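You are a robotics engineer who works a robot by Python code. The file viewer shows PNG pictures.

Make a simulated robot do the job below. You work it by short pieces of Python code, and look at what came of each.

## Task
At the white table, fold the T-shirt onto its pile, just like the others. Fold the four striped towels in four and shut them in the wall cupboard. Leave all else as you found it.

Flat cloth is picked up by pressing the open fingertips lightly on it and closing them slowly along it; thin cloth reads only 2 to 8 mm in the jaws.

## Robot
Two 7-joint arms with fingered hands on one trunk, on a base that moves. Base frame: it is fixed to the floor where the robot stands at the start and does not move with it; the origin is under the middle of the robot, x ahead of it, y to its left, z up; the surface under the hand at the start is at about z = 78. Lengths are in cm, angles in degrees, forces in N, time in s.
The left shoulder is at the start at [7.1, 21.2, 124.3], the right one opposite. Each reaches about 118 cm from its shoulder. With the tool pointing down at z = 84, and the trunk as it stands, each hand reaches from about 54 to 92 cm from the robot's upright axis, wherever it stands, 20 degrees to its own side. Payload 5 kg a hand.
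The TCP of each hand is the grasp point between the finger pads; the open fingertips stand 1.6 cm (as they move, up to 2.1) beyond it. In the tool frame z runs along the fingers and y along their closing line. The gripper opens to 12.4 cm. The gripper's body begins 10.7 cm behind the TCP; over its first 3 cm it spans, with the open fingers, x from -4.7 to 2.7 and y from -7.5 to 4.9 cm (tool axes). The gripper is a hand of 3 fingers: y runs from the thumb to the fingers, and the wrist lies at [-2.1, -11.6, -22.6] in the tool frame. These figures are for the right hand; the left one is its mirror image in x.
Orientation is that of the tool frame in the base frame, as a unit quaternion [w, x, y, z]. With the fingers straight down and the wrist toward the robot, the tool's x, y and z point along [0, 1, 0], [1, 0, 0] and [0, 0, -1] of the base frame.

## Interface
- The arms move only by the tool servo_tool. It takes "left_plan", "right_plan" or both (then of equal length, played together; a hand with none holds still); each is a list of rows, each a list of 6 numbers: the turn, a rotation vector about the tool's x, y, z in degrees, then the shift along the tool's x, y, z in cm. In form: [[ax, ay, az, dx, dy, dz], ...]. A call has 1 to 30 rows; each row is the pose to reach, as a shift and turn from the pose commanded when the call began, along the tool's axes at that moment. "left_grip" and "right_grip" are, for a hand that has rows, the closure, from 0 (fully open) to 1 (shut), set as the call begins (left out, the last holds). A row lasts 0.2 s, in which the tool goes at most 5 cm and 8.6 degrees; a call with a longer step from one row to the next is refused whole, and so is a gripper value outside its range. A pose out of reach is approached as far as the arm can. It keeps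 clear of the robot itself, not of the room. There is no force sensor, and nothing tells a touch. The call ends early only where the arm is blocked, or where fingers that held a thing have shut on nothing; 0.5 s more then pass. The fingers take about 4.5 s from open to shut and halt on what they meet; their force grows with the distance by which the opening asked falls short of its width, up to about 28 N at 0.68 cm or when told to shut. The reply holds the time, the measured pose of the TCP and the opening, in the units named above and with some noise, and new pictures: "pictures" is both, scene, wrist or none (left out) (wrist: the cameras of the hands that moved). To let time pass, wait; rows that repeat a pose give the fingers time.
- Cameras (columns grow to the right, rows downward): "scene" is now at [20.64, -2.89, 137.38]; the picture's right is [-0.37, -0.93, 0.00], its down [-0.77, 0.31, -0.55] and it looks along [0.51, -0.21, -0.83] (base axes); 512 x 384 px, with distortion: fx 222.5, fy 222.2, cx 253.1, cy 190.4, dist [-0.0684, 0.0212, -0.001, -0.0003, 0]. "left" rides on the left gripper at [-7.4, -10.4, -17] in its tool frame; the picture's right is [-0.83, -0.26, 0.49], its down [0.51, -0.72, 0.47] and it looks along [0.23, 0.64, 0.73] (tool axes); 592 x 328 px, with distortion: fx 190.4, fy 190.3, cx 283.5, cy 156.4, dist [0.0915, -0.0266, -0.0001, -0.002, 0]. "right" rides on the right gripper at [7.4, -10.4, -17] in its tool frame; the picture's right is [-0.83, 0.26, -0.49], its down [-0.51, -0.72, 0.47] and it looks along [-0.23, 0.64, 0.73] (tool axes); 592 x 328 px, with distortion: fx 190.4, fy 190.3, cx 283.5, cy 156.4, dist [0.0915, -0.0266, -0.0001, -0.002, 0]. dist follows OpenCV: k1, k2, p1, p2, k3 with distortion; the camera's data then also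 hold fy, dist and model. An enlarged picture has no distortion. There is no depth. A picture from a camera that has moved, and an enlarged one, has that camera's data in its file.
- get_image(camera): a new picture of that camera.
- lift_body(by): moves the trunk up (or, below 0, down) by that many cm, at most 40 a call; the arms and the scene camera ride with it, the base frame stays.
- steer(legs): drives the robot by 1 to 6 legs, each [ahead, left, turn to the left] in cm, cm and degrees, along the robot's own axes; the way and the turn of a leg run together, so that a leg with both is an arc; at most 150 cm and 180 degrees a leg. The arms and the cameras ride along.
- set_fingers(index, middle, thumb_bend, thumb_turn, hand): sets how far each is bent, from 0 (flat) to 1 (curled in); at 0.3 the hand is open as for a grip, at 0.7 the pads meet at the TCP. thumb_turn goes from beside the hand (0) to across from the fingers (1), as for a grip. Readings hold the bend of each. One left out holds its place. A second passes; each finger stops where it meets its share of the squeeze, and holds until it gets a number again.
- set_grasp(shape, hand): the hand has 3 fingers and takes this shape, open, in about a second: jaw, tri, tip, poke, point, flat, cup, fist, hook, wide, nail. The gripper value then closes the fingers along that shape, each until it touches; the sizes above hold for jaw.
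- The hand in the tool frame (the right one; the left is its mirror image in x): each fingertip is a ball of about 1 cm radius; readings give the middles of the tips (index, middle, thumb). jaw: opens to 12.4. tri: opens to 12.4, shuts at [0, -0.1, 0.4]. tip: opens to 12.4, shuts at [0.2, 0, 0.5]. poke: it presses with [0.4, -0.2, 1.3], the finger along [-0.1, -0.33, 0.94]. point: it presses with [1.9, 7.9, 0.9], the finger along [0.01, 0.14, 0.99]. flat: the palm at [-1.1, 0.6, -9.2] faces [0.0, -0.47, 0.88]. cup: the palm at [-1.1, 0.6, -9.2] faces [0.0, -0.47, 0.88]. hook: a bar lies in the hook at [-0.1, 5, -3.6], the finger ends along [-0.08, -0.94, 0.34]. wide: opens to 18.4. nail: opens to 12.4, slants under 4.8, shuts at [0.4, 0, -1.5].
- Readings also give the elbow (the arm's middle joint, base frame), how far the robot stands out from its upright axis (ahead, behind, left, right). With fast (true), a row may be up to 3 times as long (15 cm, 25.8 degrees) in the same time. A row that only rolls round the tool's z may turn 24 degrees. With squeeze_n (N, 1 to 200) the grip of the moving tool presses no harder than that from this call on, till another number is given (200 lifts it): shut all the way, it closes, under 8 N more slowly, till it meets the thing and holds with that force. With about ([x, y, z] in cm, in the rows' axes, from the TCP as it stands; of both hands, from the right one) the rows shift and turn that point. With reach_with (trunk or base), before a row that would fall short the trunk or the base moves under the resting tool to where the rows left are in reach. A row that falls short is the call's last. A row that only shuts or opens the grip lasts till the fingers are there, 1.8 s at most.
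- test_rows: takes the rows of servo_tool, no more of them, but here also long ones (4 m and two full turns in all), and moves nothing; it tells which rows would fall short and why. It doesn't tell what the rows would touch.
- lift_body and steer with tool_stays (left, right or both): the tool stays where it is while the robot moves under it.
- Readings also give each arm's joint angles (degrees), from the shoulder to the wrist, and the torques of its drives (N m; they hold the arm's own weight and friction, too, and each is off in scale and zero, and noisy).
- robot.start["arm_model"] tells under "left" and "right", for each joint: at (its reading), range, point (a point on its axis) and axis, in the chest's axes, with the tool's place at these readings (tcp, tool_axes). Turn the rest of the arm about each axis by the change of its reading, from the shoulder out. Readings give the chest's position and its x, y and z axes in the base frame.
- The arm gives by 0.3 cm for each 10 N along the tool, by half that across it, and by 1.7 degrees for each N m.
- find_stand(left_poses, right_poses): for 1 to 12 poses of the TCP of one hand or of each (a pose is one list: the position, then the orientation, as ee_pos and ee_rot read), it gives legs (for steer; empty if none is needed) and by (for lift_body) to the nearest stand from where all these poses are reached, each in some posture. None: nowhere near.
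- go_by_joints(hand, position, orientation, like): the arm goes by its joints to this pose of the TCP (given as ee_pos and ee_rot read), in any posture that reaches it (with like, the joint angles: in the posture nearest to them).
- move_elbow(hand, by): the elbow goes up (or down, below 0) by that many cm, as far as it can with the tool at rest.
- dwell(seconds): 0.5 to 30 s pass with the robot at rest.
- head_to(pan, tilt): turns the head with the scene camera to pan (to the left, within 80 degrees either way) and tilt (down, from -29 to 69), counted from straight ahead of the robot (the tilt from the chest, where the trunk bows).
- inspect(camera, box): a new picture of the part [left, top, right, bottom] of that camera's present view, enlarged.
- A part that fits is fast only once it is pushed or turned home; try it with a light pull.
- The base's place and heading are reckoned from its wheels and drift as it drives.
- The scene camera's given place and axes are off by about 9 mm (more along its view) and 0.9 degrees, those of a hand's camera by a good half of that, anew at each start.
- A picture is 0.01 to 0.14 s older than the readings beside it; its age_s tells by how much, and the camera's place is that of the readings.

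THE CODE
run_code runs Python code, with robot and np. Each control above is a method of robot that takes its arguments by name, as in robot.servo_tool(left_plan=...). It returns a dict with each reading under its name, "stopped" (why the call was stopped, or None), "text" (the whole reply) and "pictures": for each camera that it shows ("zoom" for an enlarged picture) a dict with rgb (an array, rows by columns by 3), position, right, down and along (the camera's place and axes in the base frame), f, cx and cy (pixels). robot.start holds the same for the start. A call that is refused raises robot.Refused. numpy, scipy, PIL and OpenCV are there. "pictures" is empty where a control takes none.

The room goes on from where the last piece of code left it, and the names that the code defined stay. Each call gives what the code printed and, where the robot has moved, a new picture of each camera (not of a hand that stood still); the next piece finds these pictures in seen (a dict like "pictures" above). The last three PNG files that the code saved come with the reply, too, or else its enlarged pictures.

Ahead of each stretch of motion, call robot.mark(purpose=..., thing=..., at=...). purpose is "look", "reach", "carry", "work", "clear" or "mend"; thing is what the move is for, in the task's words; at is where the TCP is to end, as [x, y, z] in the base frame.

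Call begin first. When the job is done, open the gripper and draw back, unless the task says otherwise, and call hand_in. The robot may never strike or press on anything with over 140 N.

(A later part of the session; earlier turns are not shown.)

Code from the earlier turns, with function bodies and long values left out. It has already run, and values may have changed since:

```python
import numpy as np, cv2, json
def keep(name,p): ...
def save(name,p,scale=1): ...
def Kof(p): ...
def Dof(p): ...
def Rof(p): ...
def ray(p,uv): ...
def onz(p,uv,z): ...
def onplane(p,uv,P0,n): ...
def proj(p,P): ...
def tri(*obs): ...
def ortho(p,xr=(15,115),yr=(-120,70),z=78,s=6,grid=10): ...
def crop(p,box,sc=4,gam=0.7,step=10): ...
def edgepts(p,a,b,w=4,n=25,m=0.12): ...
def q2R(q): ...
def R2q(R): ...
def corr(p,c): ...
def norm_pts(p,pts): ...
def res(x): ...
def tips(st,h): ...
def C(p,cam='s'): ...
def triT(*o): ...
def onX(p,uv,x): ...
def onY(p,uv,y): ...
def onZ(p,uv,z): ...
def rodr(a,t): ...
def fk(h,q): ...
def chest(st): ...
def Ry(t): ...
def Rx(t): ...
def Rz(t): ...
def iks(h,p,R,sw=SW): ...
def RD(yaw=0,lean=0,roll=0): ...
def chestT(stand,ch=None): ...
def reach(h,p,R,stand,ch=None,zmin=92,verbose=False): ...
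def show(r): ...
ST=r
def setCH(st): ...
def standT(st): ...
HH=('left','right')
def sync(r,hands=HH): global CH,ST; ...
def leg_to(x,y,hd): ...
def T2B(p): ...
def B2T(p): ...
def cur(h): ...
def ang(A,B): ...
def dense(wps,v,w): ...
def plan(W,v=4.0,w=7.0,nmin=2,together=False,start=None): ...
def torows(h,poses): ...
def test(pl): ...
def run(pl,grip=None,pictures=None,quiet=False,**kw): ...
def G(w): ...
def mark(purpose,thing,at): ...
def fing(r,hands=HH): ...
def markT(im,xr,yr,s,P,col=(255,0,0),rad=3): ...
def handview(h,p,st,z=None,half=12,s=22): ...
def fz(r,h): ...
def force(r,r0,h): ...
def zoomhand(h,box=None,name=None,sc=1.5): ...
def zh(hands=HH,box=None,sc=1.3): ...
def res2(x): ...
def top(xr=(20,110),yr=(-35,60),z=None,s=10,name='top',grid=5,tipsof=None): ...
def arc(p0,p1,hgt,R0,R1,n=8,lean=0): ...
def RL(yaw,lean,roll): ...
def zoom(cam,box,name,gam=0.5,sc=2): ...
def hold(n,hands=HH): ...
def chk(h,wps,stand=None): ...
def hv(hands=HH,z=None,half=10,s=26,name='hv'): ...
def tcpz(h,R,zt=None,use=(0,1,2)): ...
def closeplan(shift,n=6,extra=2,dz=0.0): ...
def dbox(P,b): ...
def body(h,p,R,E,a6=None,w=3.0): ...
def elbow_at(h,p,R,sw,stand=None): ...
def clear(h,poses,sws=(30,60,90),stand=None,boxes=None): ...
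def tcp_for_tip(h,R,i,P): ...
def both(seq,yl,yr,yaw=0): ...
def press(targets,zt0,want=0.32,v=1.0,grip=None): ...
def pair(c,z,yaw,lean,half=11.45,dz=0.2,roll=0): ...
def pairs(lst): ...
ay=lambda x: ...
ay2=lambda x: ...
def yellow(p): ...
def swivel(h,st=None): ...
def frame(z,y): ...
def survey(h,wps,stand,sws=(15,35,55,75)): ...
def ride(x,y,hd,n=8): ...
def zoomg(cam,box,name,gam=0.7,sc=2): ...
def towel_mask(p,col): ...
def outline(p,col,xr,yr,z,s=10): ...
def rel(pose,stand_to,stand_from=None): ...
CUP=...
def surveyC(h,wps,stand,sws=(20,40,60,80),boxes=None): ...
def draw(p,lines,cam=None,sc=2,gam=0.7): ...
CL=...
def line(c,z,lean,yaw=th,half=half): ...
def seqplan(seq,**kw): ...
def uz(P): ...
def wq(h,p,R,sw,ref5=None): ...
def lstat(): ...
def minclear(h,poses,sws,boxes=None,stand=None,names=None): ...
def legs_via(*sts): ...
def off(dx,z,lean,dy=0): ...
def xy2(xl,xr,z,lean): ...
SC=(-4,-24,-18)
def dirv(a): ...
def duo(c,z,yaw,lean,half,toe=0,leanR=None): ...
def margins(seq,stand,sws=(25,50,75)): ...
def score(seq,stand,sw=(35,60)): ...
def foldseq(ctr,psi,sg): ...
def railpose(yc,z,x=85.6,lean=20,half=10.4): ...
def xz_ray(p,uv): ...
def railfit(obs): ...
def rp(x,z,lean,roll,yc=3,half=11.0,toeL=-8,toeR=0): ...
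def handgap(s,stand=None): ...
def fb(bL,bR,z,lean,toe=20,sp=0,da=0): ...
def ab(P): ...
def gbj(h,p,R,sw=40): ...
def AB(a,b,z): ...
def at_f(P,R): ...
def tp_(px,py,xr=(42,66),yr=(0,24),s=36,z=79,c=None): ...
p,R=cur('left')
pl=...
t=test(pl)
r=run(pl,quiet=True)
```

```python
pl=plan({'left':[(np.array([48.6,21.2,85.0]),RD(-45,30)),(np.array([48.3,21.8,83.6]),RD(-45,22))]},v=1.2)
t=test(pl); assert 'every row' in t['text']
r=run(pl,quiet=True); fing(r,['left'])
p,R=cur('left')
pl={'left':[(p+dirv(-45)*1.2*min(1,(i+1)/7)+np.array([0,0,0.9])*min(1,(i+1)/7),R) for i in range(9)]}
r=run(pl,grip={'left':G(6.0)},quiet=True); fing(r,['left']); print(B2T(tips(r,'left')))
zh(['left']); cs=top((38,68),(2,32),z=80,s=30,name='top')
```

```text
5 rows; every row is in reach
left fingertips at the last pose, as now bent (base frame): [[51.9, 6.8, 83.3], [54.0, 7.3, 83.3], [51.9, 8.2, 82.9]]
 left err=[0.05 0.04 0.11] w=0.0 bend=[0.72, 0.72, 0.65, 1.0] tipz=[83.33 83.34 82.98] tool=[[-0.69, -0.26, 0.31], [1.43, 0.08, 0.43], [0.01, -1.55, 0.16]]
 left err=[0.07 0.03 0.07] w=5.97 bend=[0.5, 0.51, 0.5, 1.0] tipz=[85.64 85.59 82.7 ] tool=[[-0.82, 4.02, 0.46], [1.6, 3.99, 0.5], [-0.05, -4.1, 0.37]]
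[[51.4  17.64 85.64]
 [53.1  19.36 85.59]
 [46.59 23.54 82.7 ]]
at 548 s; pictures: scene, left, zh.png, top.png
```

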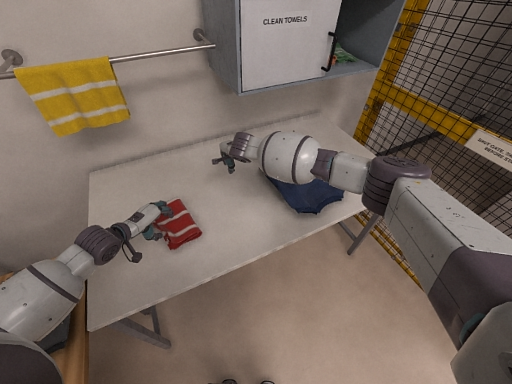

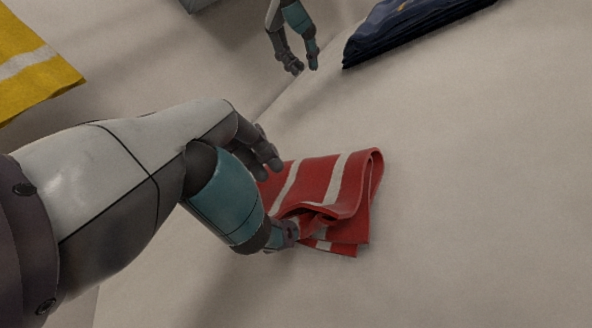

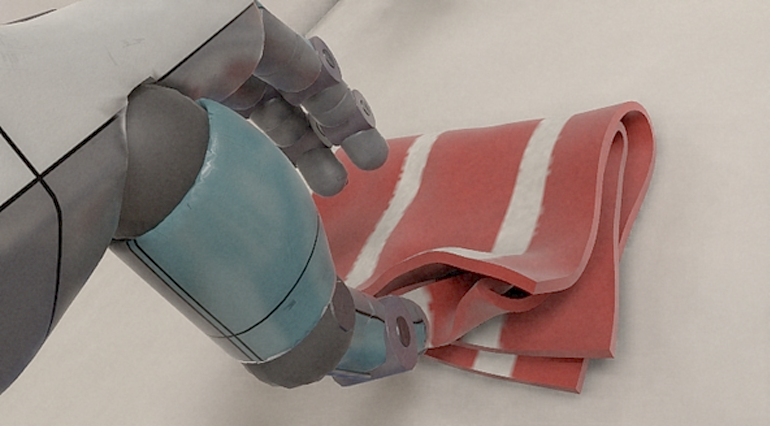

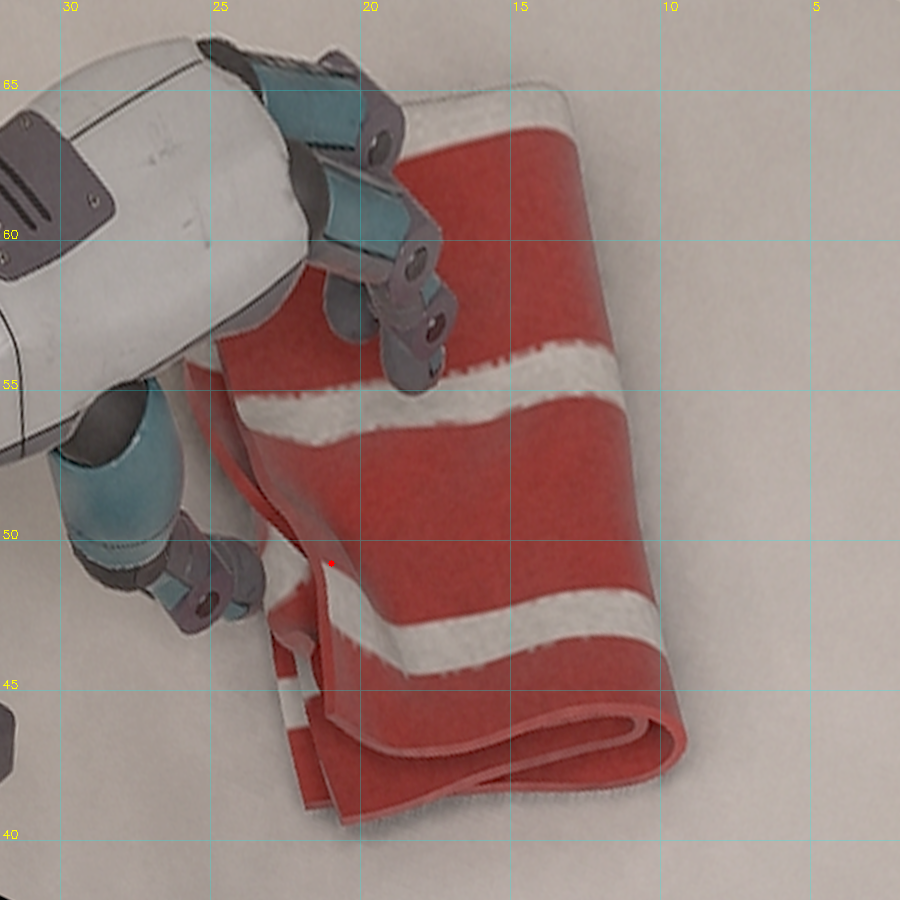

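```python
Lp=(np.array([43,43,95]),RD(-22,28)); Rh=(np.array([64.5,8,89]),RD(5,0))
seq=[{'left':(np.array([47.5,24,88]),RD(-43,23)),'right':(np.array([65,-8,89]),RD(-3,8))},{'left':Lp,'right':Rh}]
pl=seqplan(seq,v=4)
print([handgap({h:pl[h][i] for h in HH})[0] for i in range(0,len(pl['left']),2)])
print(handgap({'left':Lp,'right':(np.array([62.5,18.5,80]),RD(8,-6))}),handgap({'left':Lp,'right':(np.array([52,16,105]),RD(8,15))}))
t=test(pl); assert 'every row' in t['text']
mark('clear','red towel',Lp[0])
r=run(pl,grip={'left':G(6),'right':G(6.0)},quiet=True); print(swivel('left'),swivel('right'))
cs=top((38,72),(0,34),z=79.5,s=26,name='top'); zoomg('right',[20,100,300,328],'zr',sc=1.5)
```

```text
[18.7, 19.0, 20.9, 23.6]
(14.0, (np.int64(18), np.int64(0))) (20.7, (np.int64(20), np.int64(0)))
8 rows; every row is in reach
left fingertips at the last pose, as now bent (base frame): [[56.0, 25.8, 96.5], [57.4, 27.7, 96.4], [50.9, 31.0, 92.9]]
right fingertips at the last pose, as now bent (base frame): [[66.7, -10.6, 88.5], [66.2, -12.8, 88.5], [61.4, -10.3, 88.7]]
96.0 70.0
at 550 s; pictures: scene, right, left, top.png, zr.png
```

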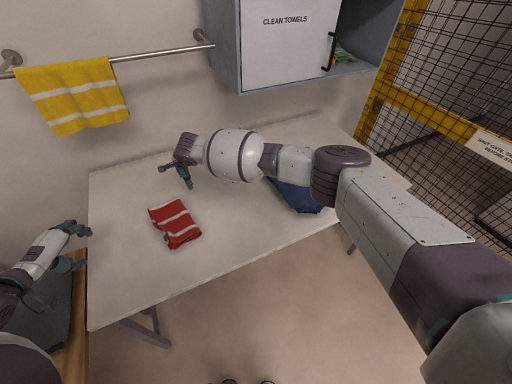

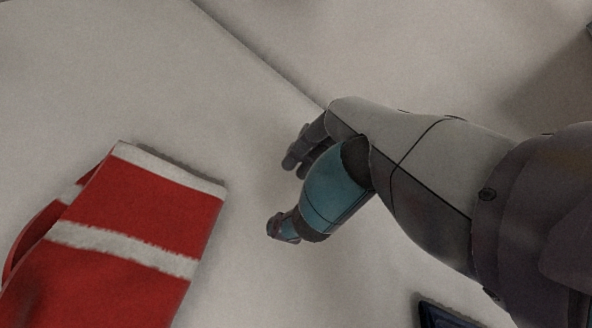

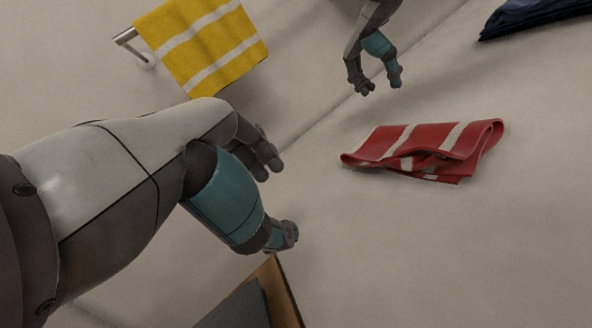

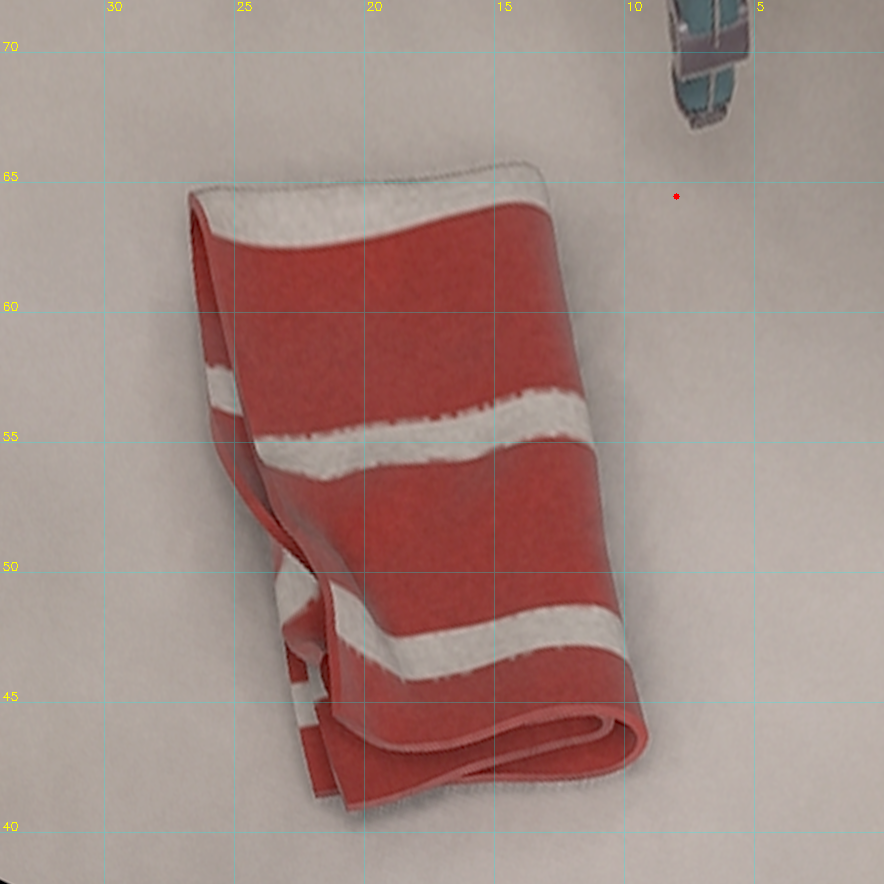

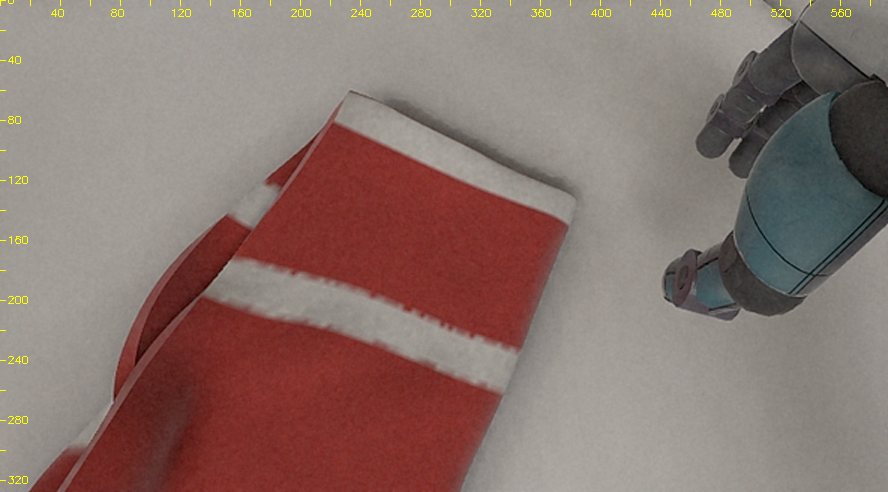

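```python
cl=zoomg('left',[330,100,520,205],'zl',sc=1.8)
cr=C(robot.inspect(camera='right',box=[20,100,300,328])['pictures']['zoom'],'right')
for uv in [(233,61),(305,96),(384,133)]:
    print([np.round(onZ(cr,uv,z),1) for z in (79,79.5,80,80.5)])
print(CUP.keys(), 'SC' in globals() and SC)
```

```text
[array([63.8, 27.7, 79. ]), array([63.6, 27.4, 79.5]), array([63.4, 27.2, 80. ]), array([63.2, 27. , 80.5])]
[array([64.4, 21.3, 79. ]), array([64.2, 21.2, 79.5]), array([64. , 21.1, 80. ]), array([63.8, 20.9, 80.5])]
[array([65.4, 13.4, 79. ]), array([65.1, 13.4, 79.5]), array([64.9, 13.4, 80. ]), array([64.7, 13.4, 80.5])]
dict_keys(['floor', 'ceil', 'rwall', 'door', 'handle', 'back', 'fence']) (-4, -24, -18)
at 550 s; pictures: zl.png
```

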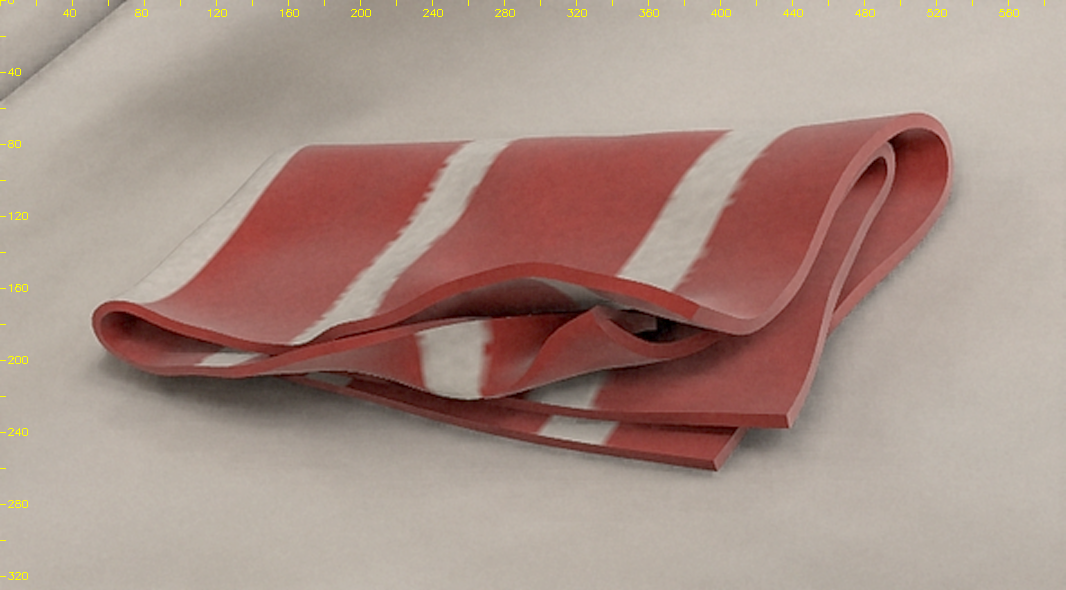

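```python
Rg=RD(8,-5.5); c_=np.array([61.95,18.5])
mark('reach','red towel',[*c_,80.2])
pl=plan({'right':[(np.array([62.6,16,85.5]),RD(7,-4)),(np.array([*c_,82.6]),Rg)]},v=3)
t=test(pl); assert 'every row' in t['text']
r=run(pl,grip={'right':G(5.7)},quiet=True)
zt=tcpz('right',Rg,79.72)
r=run(plan({'right':[(np.array([*c_,zt]),Rg)]},v=1.0,nmin=3),quiet=True); fing(r,['right']); print(B2T(tips(r,'right')))
zh(['right']); zoomg('left',[300,90,520,215],'zl',sc=1.5)
```

```text
6 rows; every row is in reach
right fingertips at the last pose, as now bent (base frame): [[68.7, 0.2, 81.8], [68.3, -2.2, 81.8], [60.7, 0.6, 82.6]]
  tip heights [-0.88 -0.83 -0.06]
 right err=[-0.07  0.11  0.15] w=5.76 bend=[0.51, 0.51, 0.5, 1.0] tipz=[79.46 79.51 80.43] tool=[[0.78, 3.8, 0.52], [-1.63, 3.93, 0.46], [-0.08, -3.99, 0.3]]
[[65.47 19.89 79.46]
 [65.94 17.53 79.51]
 [57.93 17.98 80.43]]
at 553 s; pictures: scene, right, zh.png, zl.png
```

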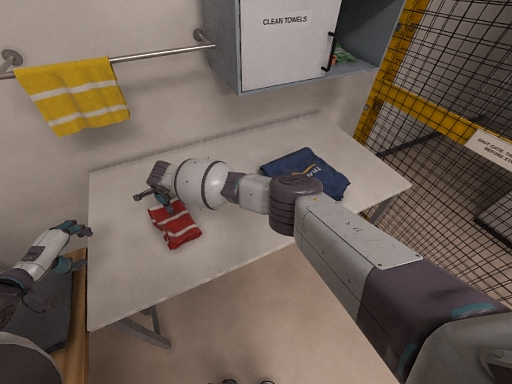

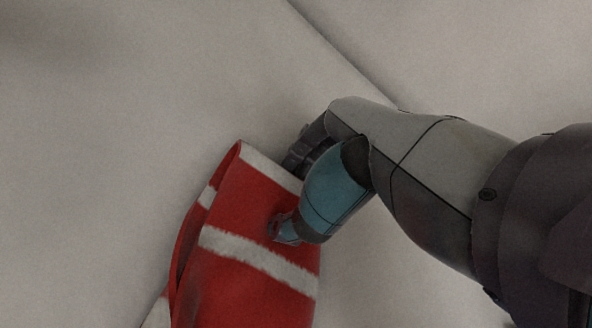

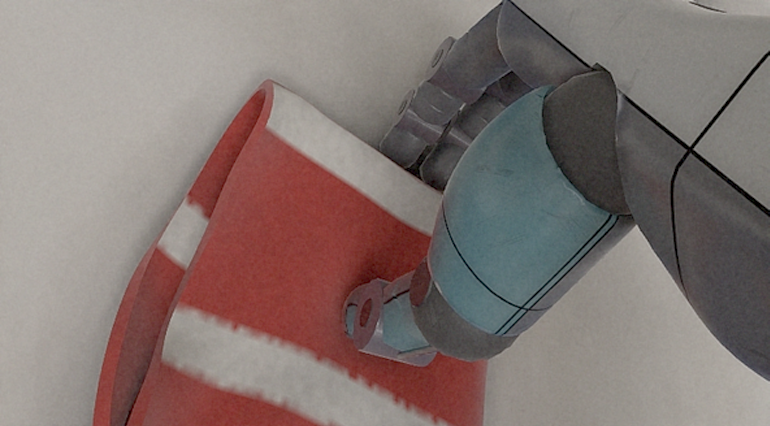

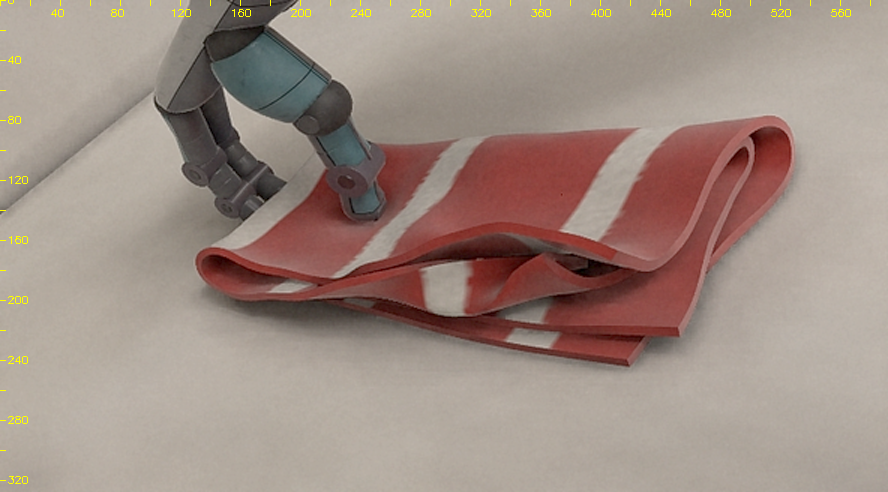

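```python
p,R=cur('right')
r=run({'right':[(p+np.array([0,0,-0.2]),R)]},quiet=True)
r=run(closeplan({'right':-1.0},n=9,extra=4,dz=-0.1),grip={'right':1.0},quiet=True); fing(r,['right'])
mark('carry','red towel',[95,-66,126])
p,R=cur('right')
r=run(plan({'right':[(p+np.array([0,0,1.5]),RD(8,-3)),(p+np.array([-1,-0.1,6]),RD(8,5))]},v=1.5),quiet=True); fing(r,['right'])
zh(['right']); zoomg('left',[300,70,520,215],'zl',sc=1.5)
```

```text
right err=[-0.06  0.12  0.48] w=0.12 bend=[0.71, 0.72, 0.6, 1.0] tipz=[79.91 80.   80.39] tool=[[0.76, 0.07, 0.45], [-1.79, 0.06, 0.37], [0.04, -2.67, 0.25]]
 right err=[-0.05 -0.   -0.  ] w=0.0 bend=[0.71, 0.71, 0.61, 1.0] tipz=[85.39 85.42 85.35] tool=[[0.73, 0.21, 0.52], [-1.72, 0.3, 0.5], [-0.02, -2.46, 0.32]]
at 559 s; pictures: scene, right, zh.png, zl.png
```

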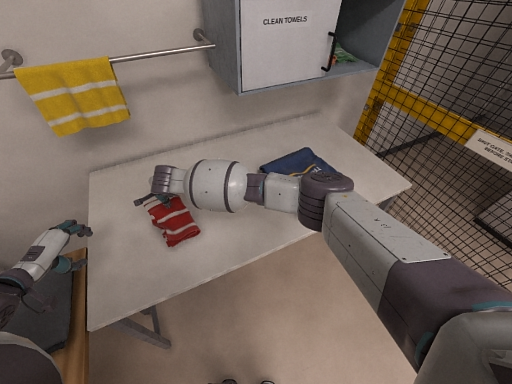

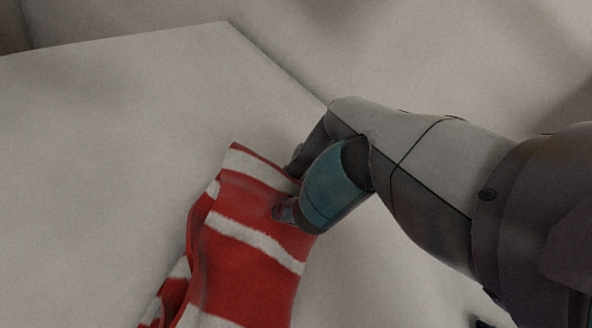

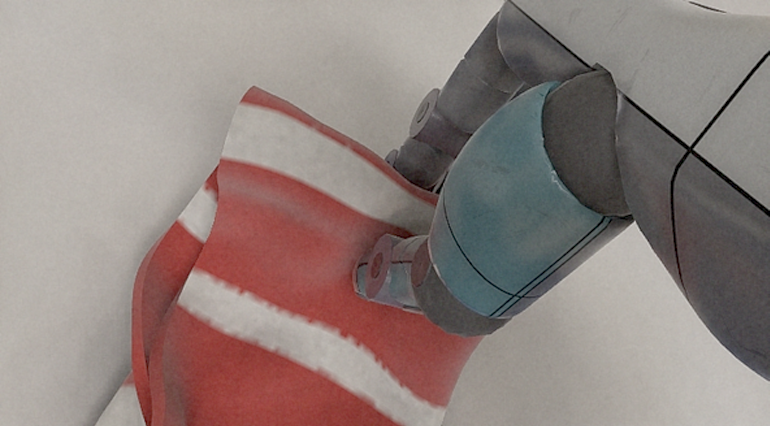

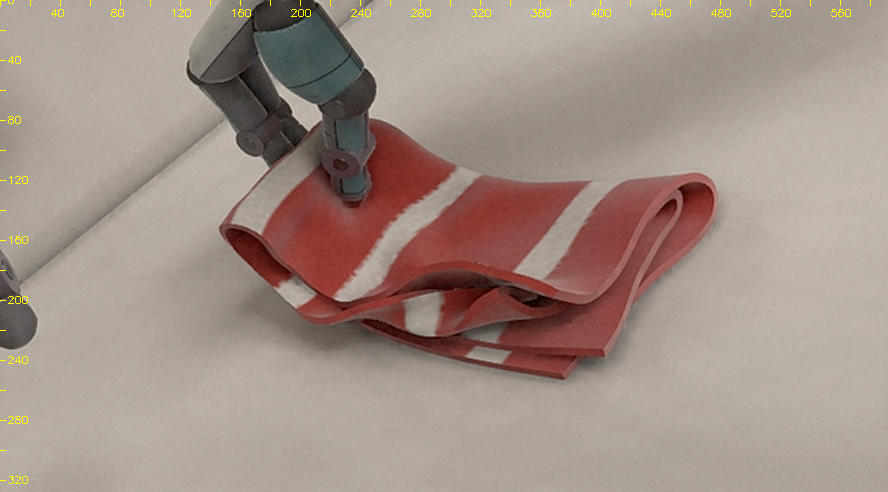

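```python
def PR(x,y,z,*a): return (np.array([x,y,z],float),RD(*a))
pathR=[PR(55,-78,134,-12,70,0),PR(66,-79,135.5,-10,76,0),PR(76,-79.5,135.5,-8,76,0),PR(85,-80,134.5,-8,68,-2),PR(92,-80.2,130.5,-8,52,-4),PR(95,-80.2,126,-8,40,-5)]
print('right col'); surveyC('right',pathR,SC)
pathL=[PR(55,-68,134,4,70,0),PR(66,-67.5,135.5,4,76,4),PR(76,-67,135.5,4,76,6),PR(85,-66.3,134.5,4,68,7),PR(92,-65.8,130.5,4,52,7),PR(95,-65.5,126,4,40,7)]
print('left col'); surveyC('right',pathL,SC)
```

```text
right col
   r [ 55. -78. 134.]  | 20: m21 q6=-39 E[  4. -66.  96.] cei14.9 rwa17.5 | 40: m21 q6=-31 E[ -3. -76. 102.] cei14.9 rwa17.5 | 60: m21 q6=-30 E[ -8. -84. 111.] fen9.4 cei14.9 | 80: m21 q6=-36 E[-11. -90. 123.] fen3.7 cei14.9
   r [ 66. -79. 136.]  | 20: m37 q6=-24 E[ 10. -67. 100.] cei4.9 rwa9.2 | 40: m37 q6=-19 E[  5. -77. 105.] cei4.9 rwa9.2 | 60: m37 q6=-23 E[  1. -85. 113.] cei4.9 fen9.0 | 80: m37 q6=-34 E[ -1. -90. 124.] fen4.0 cei4.9
   r [ 76. -80. 136.]  | 20: m41 q6=-17 E[ 16. -68. 104.] cei1.6 rwa6.6 | 40: m53 q6=-12 E[ 12. -77. 109.] cei1.6 rwa6.6 | 60: m53 q6=-18 E[  9. -83. 117.] cei1.6 rwa6.6 | 80: m50 q6=-29 E[  8. -88. 126.] cei1.6 fen6.0
   r [ 85. -80. 134.]  | 20: m39 q6=-19 E[ 22. -68. 110.] cei1.6 rwa5.7 | 40: m51 q6=-15 E[ 19. -75. 114.] cei1.6 rwa5.7 | 60: m60 q6=-17 E[ 17. -81. 121.] cei1.6 rwa5.7 | 80: m61 q6=-24 E[ 16. -84. 129.] cei1.6 rwa5.7
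   r [ 92. -80. 130.]  | 20: m36 q6=-29 E[ 28. -67. 117.] cei2.9 rwa3.4 | 40: m45 q6=-25 E[ 26. -73. 121.] cei2.9 rwa3.4 | 60: m52 q6=-21 E[ 24. -77. 126.] cei2.9 rwa3.9 | 80: m56 q6=-19 E[ 23. -79. 132.] cei2.5 rwa5.1
   r [ 95. -80. 126.]  | 20: m34 q6=-35 E[ 31. -66. 123.] rwa3.5 bac4.0 | 40: m41 q6=-31 E[ 29. -70. 125.] rwa3.5 bac4.0 | 60: m44 q6=-27 E[ 28. -73. 129.] rwa3.5 cei3.7 | 80: m44 q6=-21 E[ 28. -75. 134.] cei3.1 rwa3.8
left col
   r [ 55. -68. 134.]  | 20: m18 q6=-41 E[  4. -65.  96.] cei14.8 han16.3 | 40: m18 q6=-28 E[ -3. -76. 101.] cei14.8 han16.3 | 60: m18 q6=-21 E[ -7. -84. 111.] fen9.3 cei14.8 | 80: m18 q6=-25 E[-10. -90. 123.] fen3.6 cei14.8
   r [ 66. -68. 136.]  | 20: m35 q6=-28 E[ 10. -66.  99.] cei4.9 doo10.4 | 40: m35 q6=-15 E[  5. -76. 105.] cei4.9 doo10.4 | 60: m35 q6=-12 E[  2. -84. 114.] cei4.9 fen9.3 | 80: m35 q6=-24 E[  1. -89. 125.] fen4.2 cei4.9
   r [ 76. -67. 136.]  | 20: m40 q6=-22 E[ 17. -67. 104.] cei1.6 han8.1 | 40: m50 q6=-9 E[ 13. -76. 109.] cei1.6 han8.1 | 60: m50 q6=-8 E[ 11. -83. 117.] cei1.6 han8.1 | 80: m28 q6=-22 E[ 10. -87. 126.] cei1.6 fen6.8
   r [ 85. -66. 134.]  | 20: m38 q6=-25 E[ 23. -67. 110.] cei1.7 doo4.0 | 40: m49 q6=-13 E[ 20. -74. 114.] cei1.7 doo4.0 | 60: m58 q6=-4 E[ 18. -80. 121.] cei1.7 doo4.0 | 80: m28 q6=-13 E[ 18. -83. 129.] cei1.7 doo4.0
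   r [ 92. -66. 130.]  | 20: m34 q6=-35 E[ 28. -65. 116.] doo2.4 cei3.0 | 40: m44 q6=-25 E[ 26. -71. 120.] doo2.4 cei3.0 | 60: m51 q6=-16 E[ 25. -76. 125.] doo2.4 cei3.0 | 80: m55 q6=-6 E[ 24. -78. 132.] doo2.4 cei3.0
   r [ 95. -66. 126.]  | 20: m32 q6=-41 E[ 31. -64. 121.] cei3.4 doo3.4 | 40: m39 q6=-33 E[ 30. -69. 124.] doo3.4 cei3.7 | 60: m45 q6=-25 E[ 29. -72. 128.] doo3.4 cei3.8 | 80: m48 q6=-16 E[ 28. -74. 133.] doo3.4 cei3.8
at 559 s; pictures: none, as the robot has not moved
```

```python
carry=rel(PR(52,-76,131,-10,55,0),SC); print(carry[0])
W=[PR(57,17.6,93,8,10),PR(52,14,104,5,16),PR(45,-6,119,-5,32),carry]
survey('right',W,standT(ST))
pl=plan({'right':W},v=3.6,w=5)
t=test(pl); assert 'every row' in t['text']
r=run(pl,quiet=True); fing(r,['right']); print(swivel('right'),B2T(r['right_elbow']),r['right_joint angles'])
lg=ride(*SC); print(lg)
```

```text
[ 31.86 -43.36 131.  ]
   r [57. 18. 93.]  | 15: m18 E[  6.  -9. 100.] rai21 | 35: m24 E[ 10. -17. 106.] pil21 | 55: m27 E[ 14. -21. 115.] rai21 | 75: m26 E[ 18. -22. 124.] rai21
   r [ 52.  14. 104.]  | 15: m22 E[  5. -12. 100.] pil23 | 35: m30 E[  8. -21. 107.] pil22 | 55: m35 E[ 12. -27. 117.] rai25 | 75: m35 E[ 15. -29. 128.] rai25
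   r [ 45.  -6. 119.]  | 15: m16 E[ -2. -19.  98.] cup22 | 35: m16 E[ -2. -31. 105.] cup22 | 55: m16 E[ -2. -39. 116.] cup22 | 75: m16 E[ -1. -43. 129.] cup22
   r [ 32. -43. 131.]  | 15: m16 E[-11. -24.  96.] pil33 | 35: m16 E[-21. -33. 101.] cup35 | 55: m16 E[-29. -40. 109.] cup35 | 75: m16 E[-34. -46. 121.] cup35
26 rows; every row is in reach
right fingertips at the last pose, as now bent (base frame): [[18.8, -50.4, 130.8], [17.4, -52.3, 130.9], [17.0, -49.9, 128.8]]
 right err=[-0.15  0.08 -0.07] w=0.0 bend=[0.7, 0.71, 0.61, 1.0] tipz=[130.99 130.89 129.06] tool=[[0.79, 0.41, 0.49], [-1.66, 0.4, 0.62], [-0.22, -2.07, 0.31]]
94.0 [-35.53 -47.92 133.51] [70.8, 80.6, -63.9, 128.4, -5.4, -39.0, 90.0]
left ends at [49. 11. 95.]
right ends at [ 52. -76. 131.]
{('right', 'fence'): (1.8, np.float64(1.0))}
[25.796340616270626, -34.04467979577064, 9.599999999999998]
at 564 s; pictures: scene, right
```

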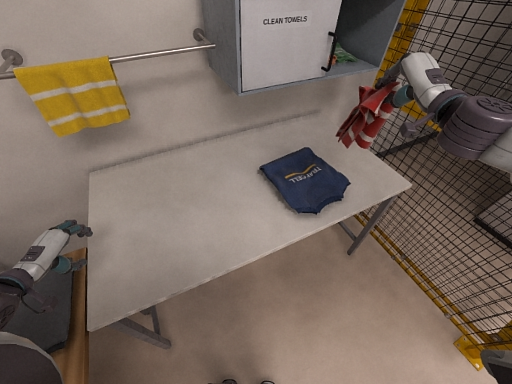

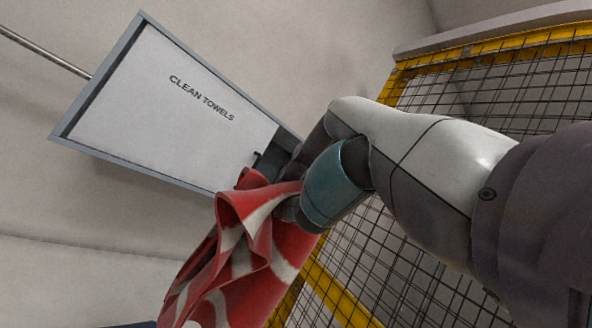

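```python
zoomg('scene',[320,45,440,165],'zs',sc=2); zoomg('right',[130,130,360,328],'zr',sc=1.8)
```

```text
at 567 s; pictures: zs.png, zr.png
```

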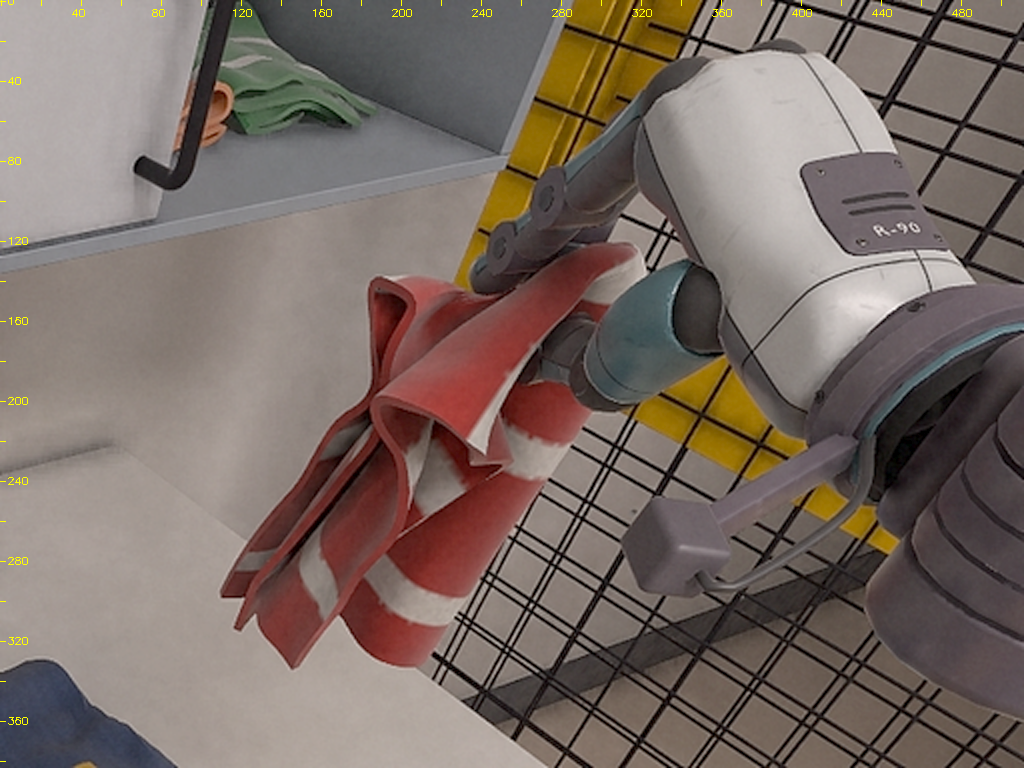

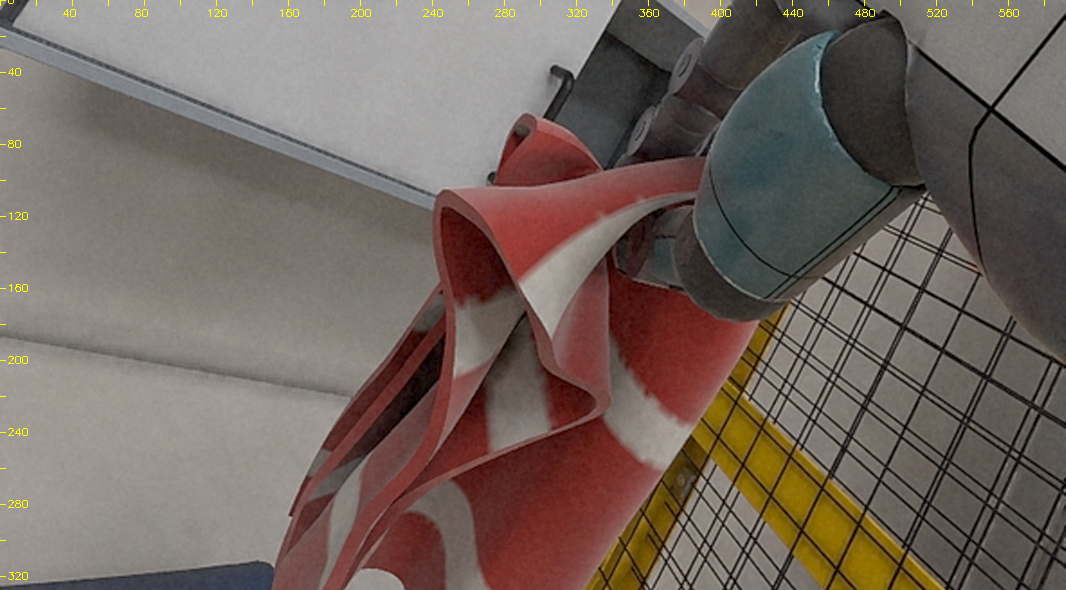

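```python
r=robot.move_elbow(hand='right',by=-28); sync(r); fing(r,['right']); print(r['stopped'],swivel('right'),B2T(r['right_elbow']),r['right_joint angles'])
lg=ride(*SC); print(lg)
```

```text
right err=[0. 0. 0.] w=0.0 bend=[0.7, 0.71, 0.61, 1.0] tipz=[130.95 130.86 129.01] tool=[[0.79, 0.41, 0.49], [-1.66, 0.4, 0.62], [-0.22, -2.07, 0.31]]
None 49.0 [-26.97 -38.15 106.19] [26.3, 45.4, 1.0, 128.7, 24.0, -46.5, 28.8]
left ends at [49. 11. 95.]
right ends at [ 52. -76. 131.]
{}
[25.82667332769476, -34.02298910347438, 9.7]
at 570 s; pictures: scene
```

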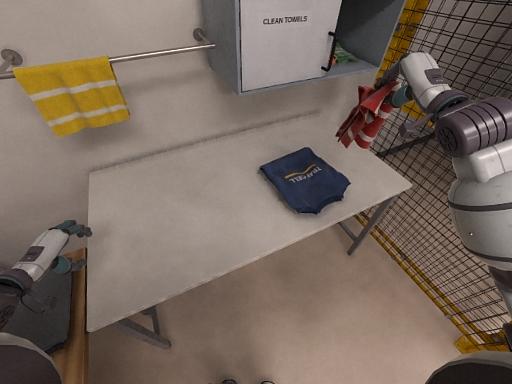

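```python
r=robot.steer(legs=[lg]); sync(r); print(r['stopped'],standT(r),cur('right')[0],swivel('right')); fing(r,['right'])
r=robot.head_to(pan=-18,tilt=22); sync(r,[])
ps=r['pictures']['scene']; save('cup',draw(ps,CL))
```

```text
None (np.float64(-4.393212149751573), np.float64(-25.55007410962393), np.float64(-19.000000000000004)) [ 50.45 -78.7  130.83] 49.0
 right err=[0. 0. 0.] w=0.0 bend=[0.7, 0.71, 0.61, 1.0] tipz=[130.8 130.8 128.8] tool=[[0.94, 0.27, 0.45], [-1.66, 0.4, 0.62], [-0.12, -2.26, 0.3]]
at 575 s; pictures: scene, right, left, cup.png
```

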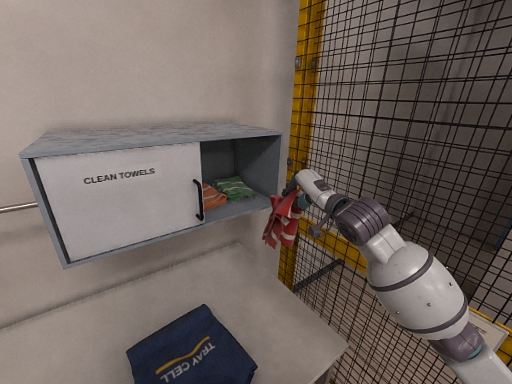

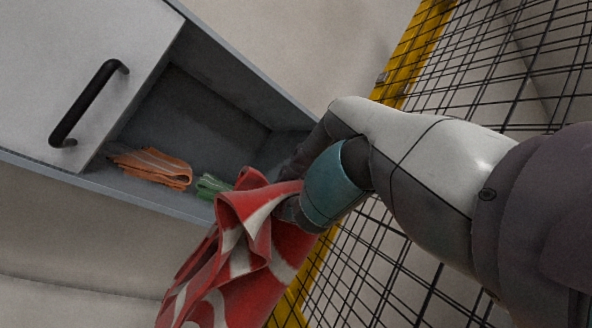

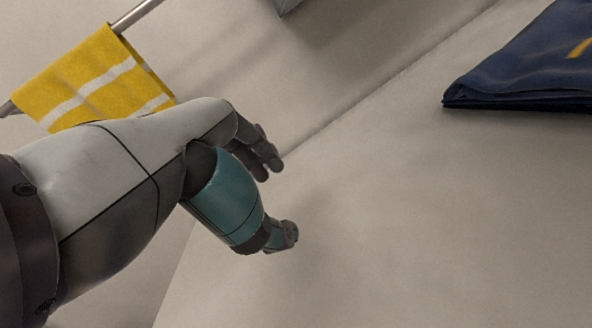

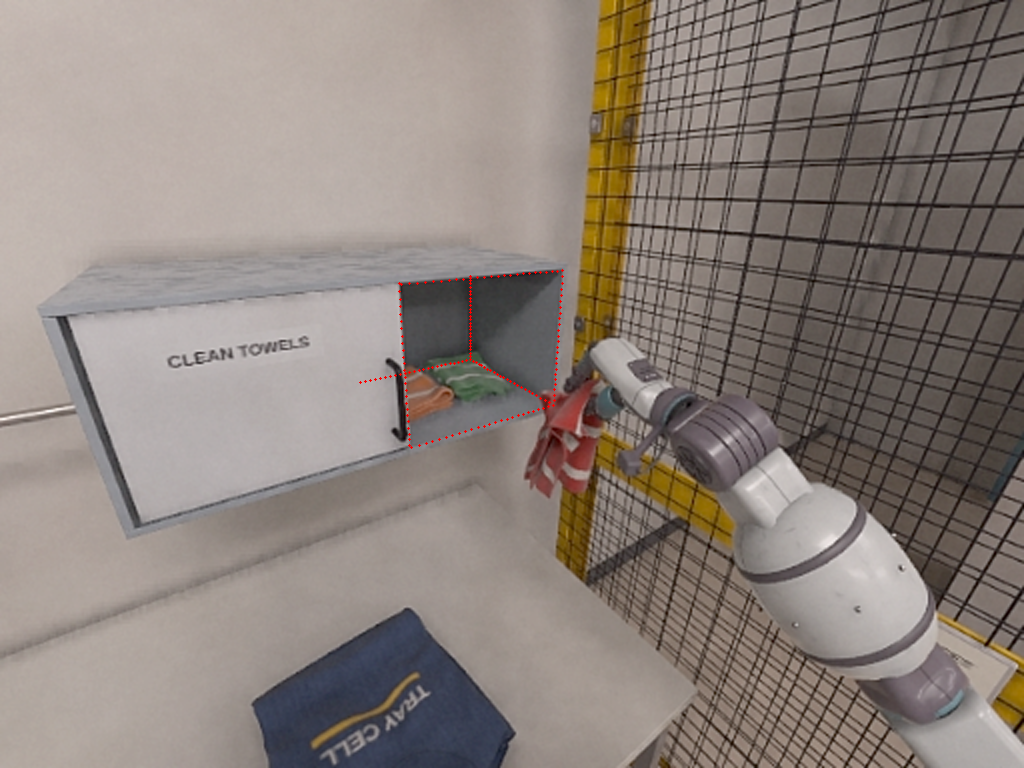

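```python
cs=zoomg('scene',[190,155,330,260],'zs',sc=2); cr=zoomg('right',[90,120,330,328],'zr',sc=1.8)
print(robot.get_image(camera='right')['text'][:100])
```

```text
taken
at 577 s; pictures: zs.png, zr.png
```

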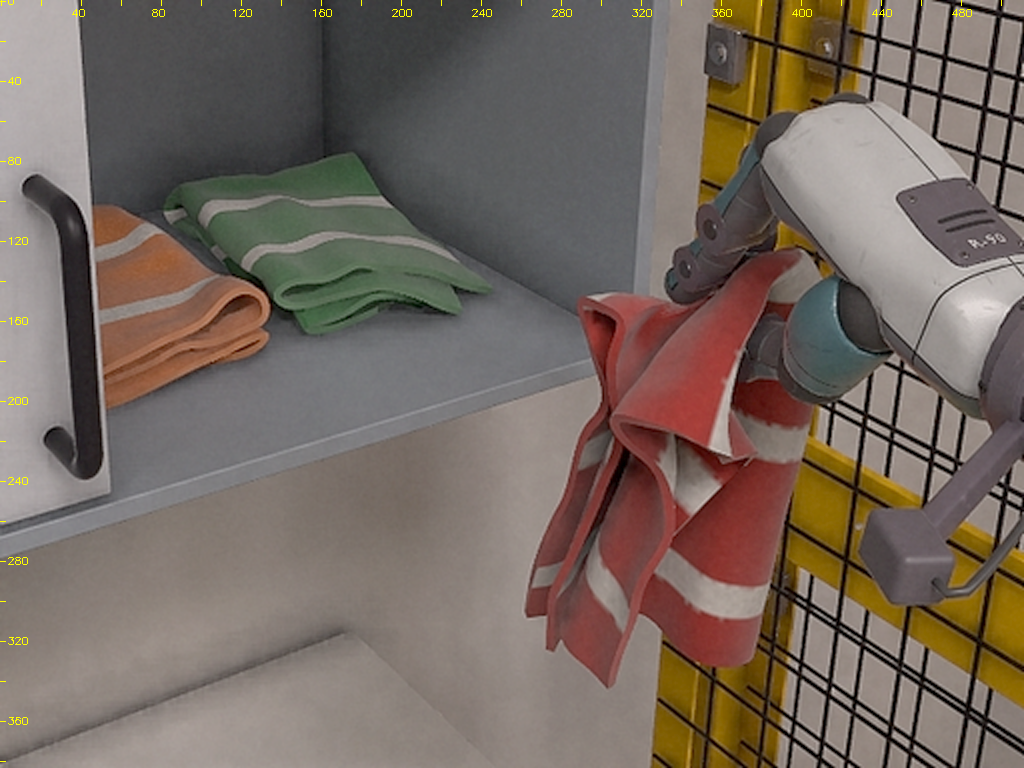

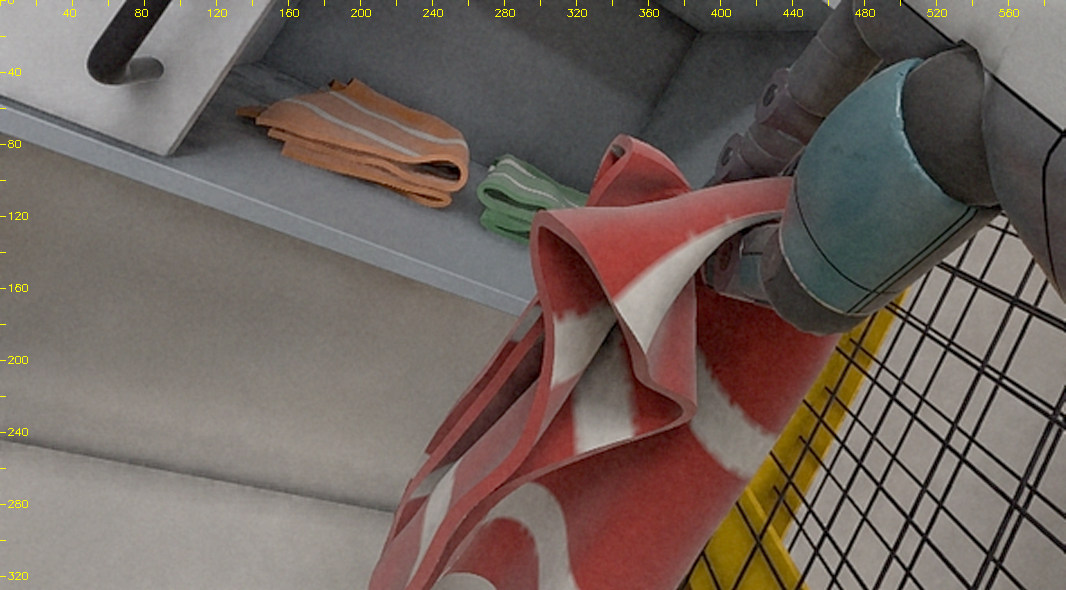

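```python
for uv in [(305,342),(365,332),(263,308),(291,150),(357,226)]:
    print(uv,[np.round(onX(cs,uv,x),1) for x in (48,52,56)])
print(triT((cs,(291,150)),(cr,(345,77))),triT((cs,(357,226)),(cr,(357,192))),triT((cs,(135,148)),(cr,(266,103))),triT((cs,(150,158)),(cr,(268,123))))
for uv in [(245,145),(229,155),(185,135),(177,77),(90,92)]:
    print(uv,[np.round(onZ(cs,uv,z),1) for z in (119,120.5,122)])
s_=standT(ST)
pathR=[PR(58,-79.5,134,-11,70,0),PR(66,-79.6,134.6,-10,76,0),PR(76,-79.8,134.6,-8,76,0),PR(85,-80,133.5,-8,68,-2),PR(91.5,-80.2,130,-8,52,-4),PR(94.5,-80.2,125.5,-8,36,-5)]
surveyC('right',pathR,s_)
```

```text
(305, 342) [array([ 48. , -71.5, 114.5]), array([ 52. , -75.2, 110.5]), array([ 56. , -78.9, 106.4])]
(365, 332) [array([ 48. , -78.9, 112.6]), array([ 52. , -83.3, 108.3]), array([ 56. , -87.7, 104. ])]
(263, 308) [array([ 48. , -66.7, 119.8]), array([ 52. , -70. , 116.3]), array([ 56. , -73.2, 112.7])]
(291, 150) [array([ 48. , -68.7, 133.2]), array([ 52. , -72.1, 130.9]), array([ 56. , -75.6, 128.6])]
(357, 226) [array([ 48. , -76.5, 124.3]), array([ 52. , -80.7, 121.2]), array([ 56. , -84.9, 118. ])]
(array([ 52.9, -73.2, 130.6]), [0.38, 0.38]) (array([ 46. , -74.7, 126.2]), [0.39, 0.39]) (array([ 80.4, -73.3, 120.7]), [0.37, 0.37]) (array([ 80.8, -75.3, 118.4]), [0.03, 0.03])
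(245, 145) [array([ 76.8, -86.2, 119. ]), array([ 74.1, -84.1, 120.5]), array([ 71.3, -82. , 122. ])]
(229, 155) [array([ 75.5, -82.9, 119. ]), array([ 72.7, -80.9, 120.5]), array([ 70. , -78.9, 122. ])]
(185, 135) [array([ 83.3, -81.8, 119. ]), array([ 80.3, -79.8, 120.5]), array([ 77.3, -77.9, 122. ])]
(177, 77) [array([103. , -92.9, 119. ]), array([ 99.2, -90.5, 120.5]), array([ 95.4, -88.1, 122. ])]
(90, 92) [array([103.7, -78.9, 119. ]), array([ 99.9, -77.1, 120.5]), array([ 96. , -75.3, 122. ])]
   r [ 58. -80. 134.]  | 20: m26 q6=-36 E[  5. -68.  98.] cei12.0 rwa14.2 | 40: m26 q6=-30 E[ -1. -78. 103.] cei12.0 rwa14.2 | 60: m26 q6=-29 E[ -6. -86. 112.] fen7.2 cei12.0 | 80: m26 q6=-35 E[ -8. -92. 124.] fen1.9 cei12.0
   r [ 66. -80. 135.]  | 20: m38 q6=-23 E[  9. -69. 100.] cei5.5 rwa8.7 | 40: m38 q6=-19 E[  4. -78. 105.] cei5.5 rwa8.7 | 60: m38 q6=-24 E[  1. -86. 113.] cei5.5 fen7.6 | 80: m38 q6=-35 E[ -1. -91. 124.] fen2.6 cei5.5
   r [ 76. -80. 135.]  | 20: m40 q6=-16 E[ 16. -69. 104.] cei2.5 rwa6.3 | 40: m54 q6=-12 E[ 12. -78. 109.] cei2.5 rwa6.3 | 60: m54 q6=-20 E[  9. -85. 116.] cei2.5 rwa6.3 | 80: m50 q6=-31 E[  8. -89. 126.] cei2.5 fen4.9
   r [ 85. -80. 134.]  | 20: m38 q6=-18 E[ 22. -69. 110.] cei2.6 rwa5.7 | 40: m49 q6=-15 E[ 19. -76. 114.] cei2.6 rwa5.7 | 60: m58 q6=-19 E[ 17. -82. 121.] cei2.6 rwa5.7 | 80: m60 q6=-26 E[ 16. -85. 129.] cei2.6 rwa5.7
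   r [ 92. -80. 130.]  | 20: m35 q6=-29 E[ 27. -68. 117.] cei3.4 rwa3.4 | 40: m44 q6=-25 E[ 25. -74. 120.] cei3.4 rwa3.5 | 60: m51 q6=-22 E[ 23. -78. 126.] cei3.4 rwa4.1 | 80: m55 q6=-21 E[ 23. -81. 132.] cei3.0 rwa5.3
   r [ 94. -80. 126.]  | 20: m32 q6=-38 E[ 31. -66. 124.] cei3.2 rwa3.4 | 40: m38 q6=-35 E[ 30. -70. 126.] cei3.1 rwa3.4 | 60: m42 q6=-30 E[ 28. -73. 130.] cei2.7 rwa3.4 | 80: m42 q6=-25 E[ 28. -75. 134.] cei2.2 rwa3.5
at 577 s; pictures: none, as the robot has not moved
```

```python
mark('carry','red towel',pathR[-1][0])
pl=plan({'right':pathR[:3]},v=2.6,w=4)
t=test(pl); assert 'every row' in t['text']
r=run(pl,quiet=True); fing(r,['right']); print(swivel('right'),B2T(r['right_elbow']))
cs=zoomg('scene',[180,125,330,260],'zs',sc=1.8)
```

```text
12 rows; every row is in reach
right fingertips at the last pose, as now bent (base frame): [[50.8, -97.6, 134.9], [49.9, -100.0, 134.9], [49.7, -98.1, 132.5]]
 right err=[0.04 0.21 0.08] w=0.0 bend=[0.69, 0.71, 0.62, 1.0] tipz=[134.99 134.92 132.63] tool=[[0.89, 0.45, 0.52], [-1.66, 0.4, 0.62], [-0.13, -2.06, 0.22]]
31.0 [ 13.39 -74.18 106.49]
at 580 s; pictures: scene, right, zs.png
```

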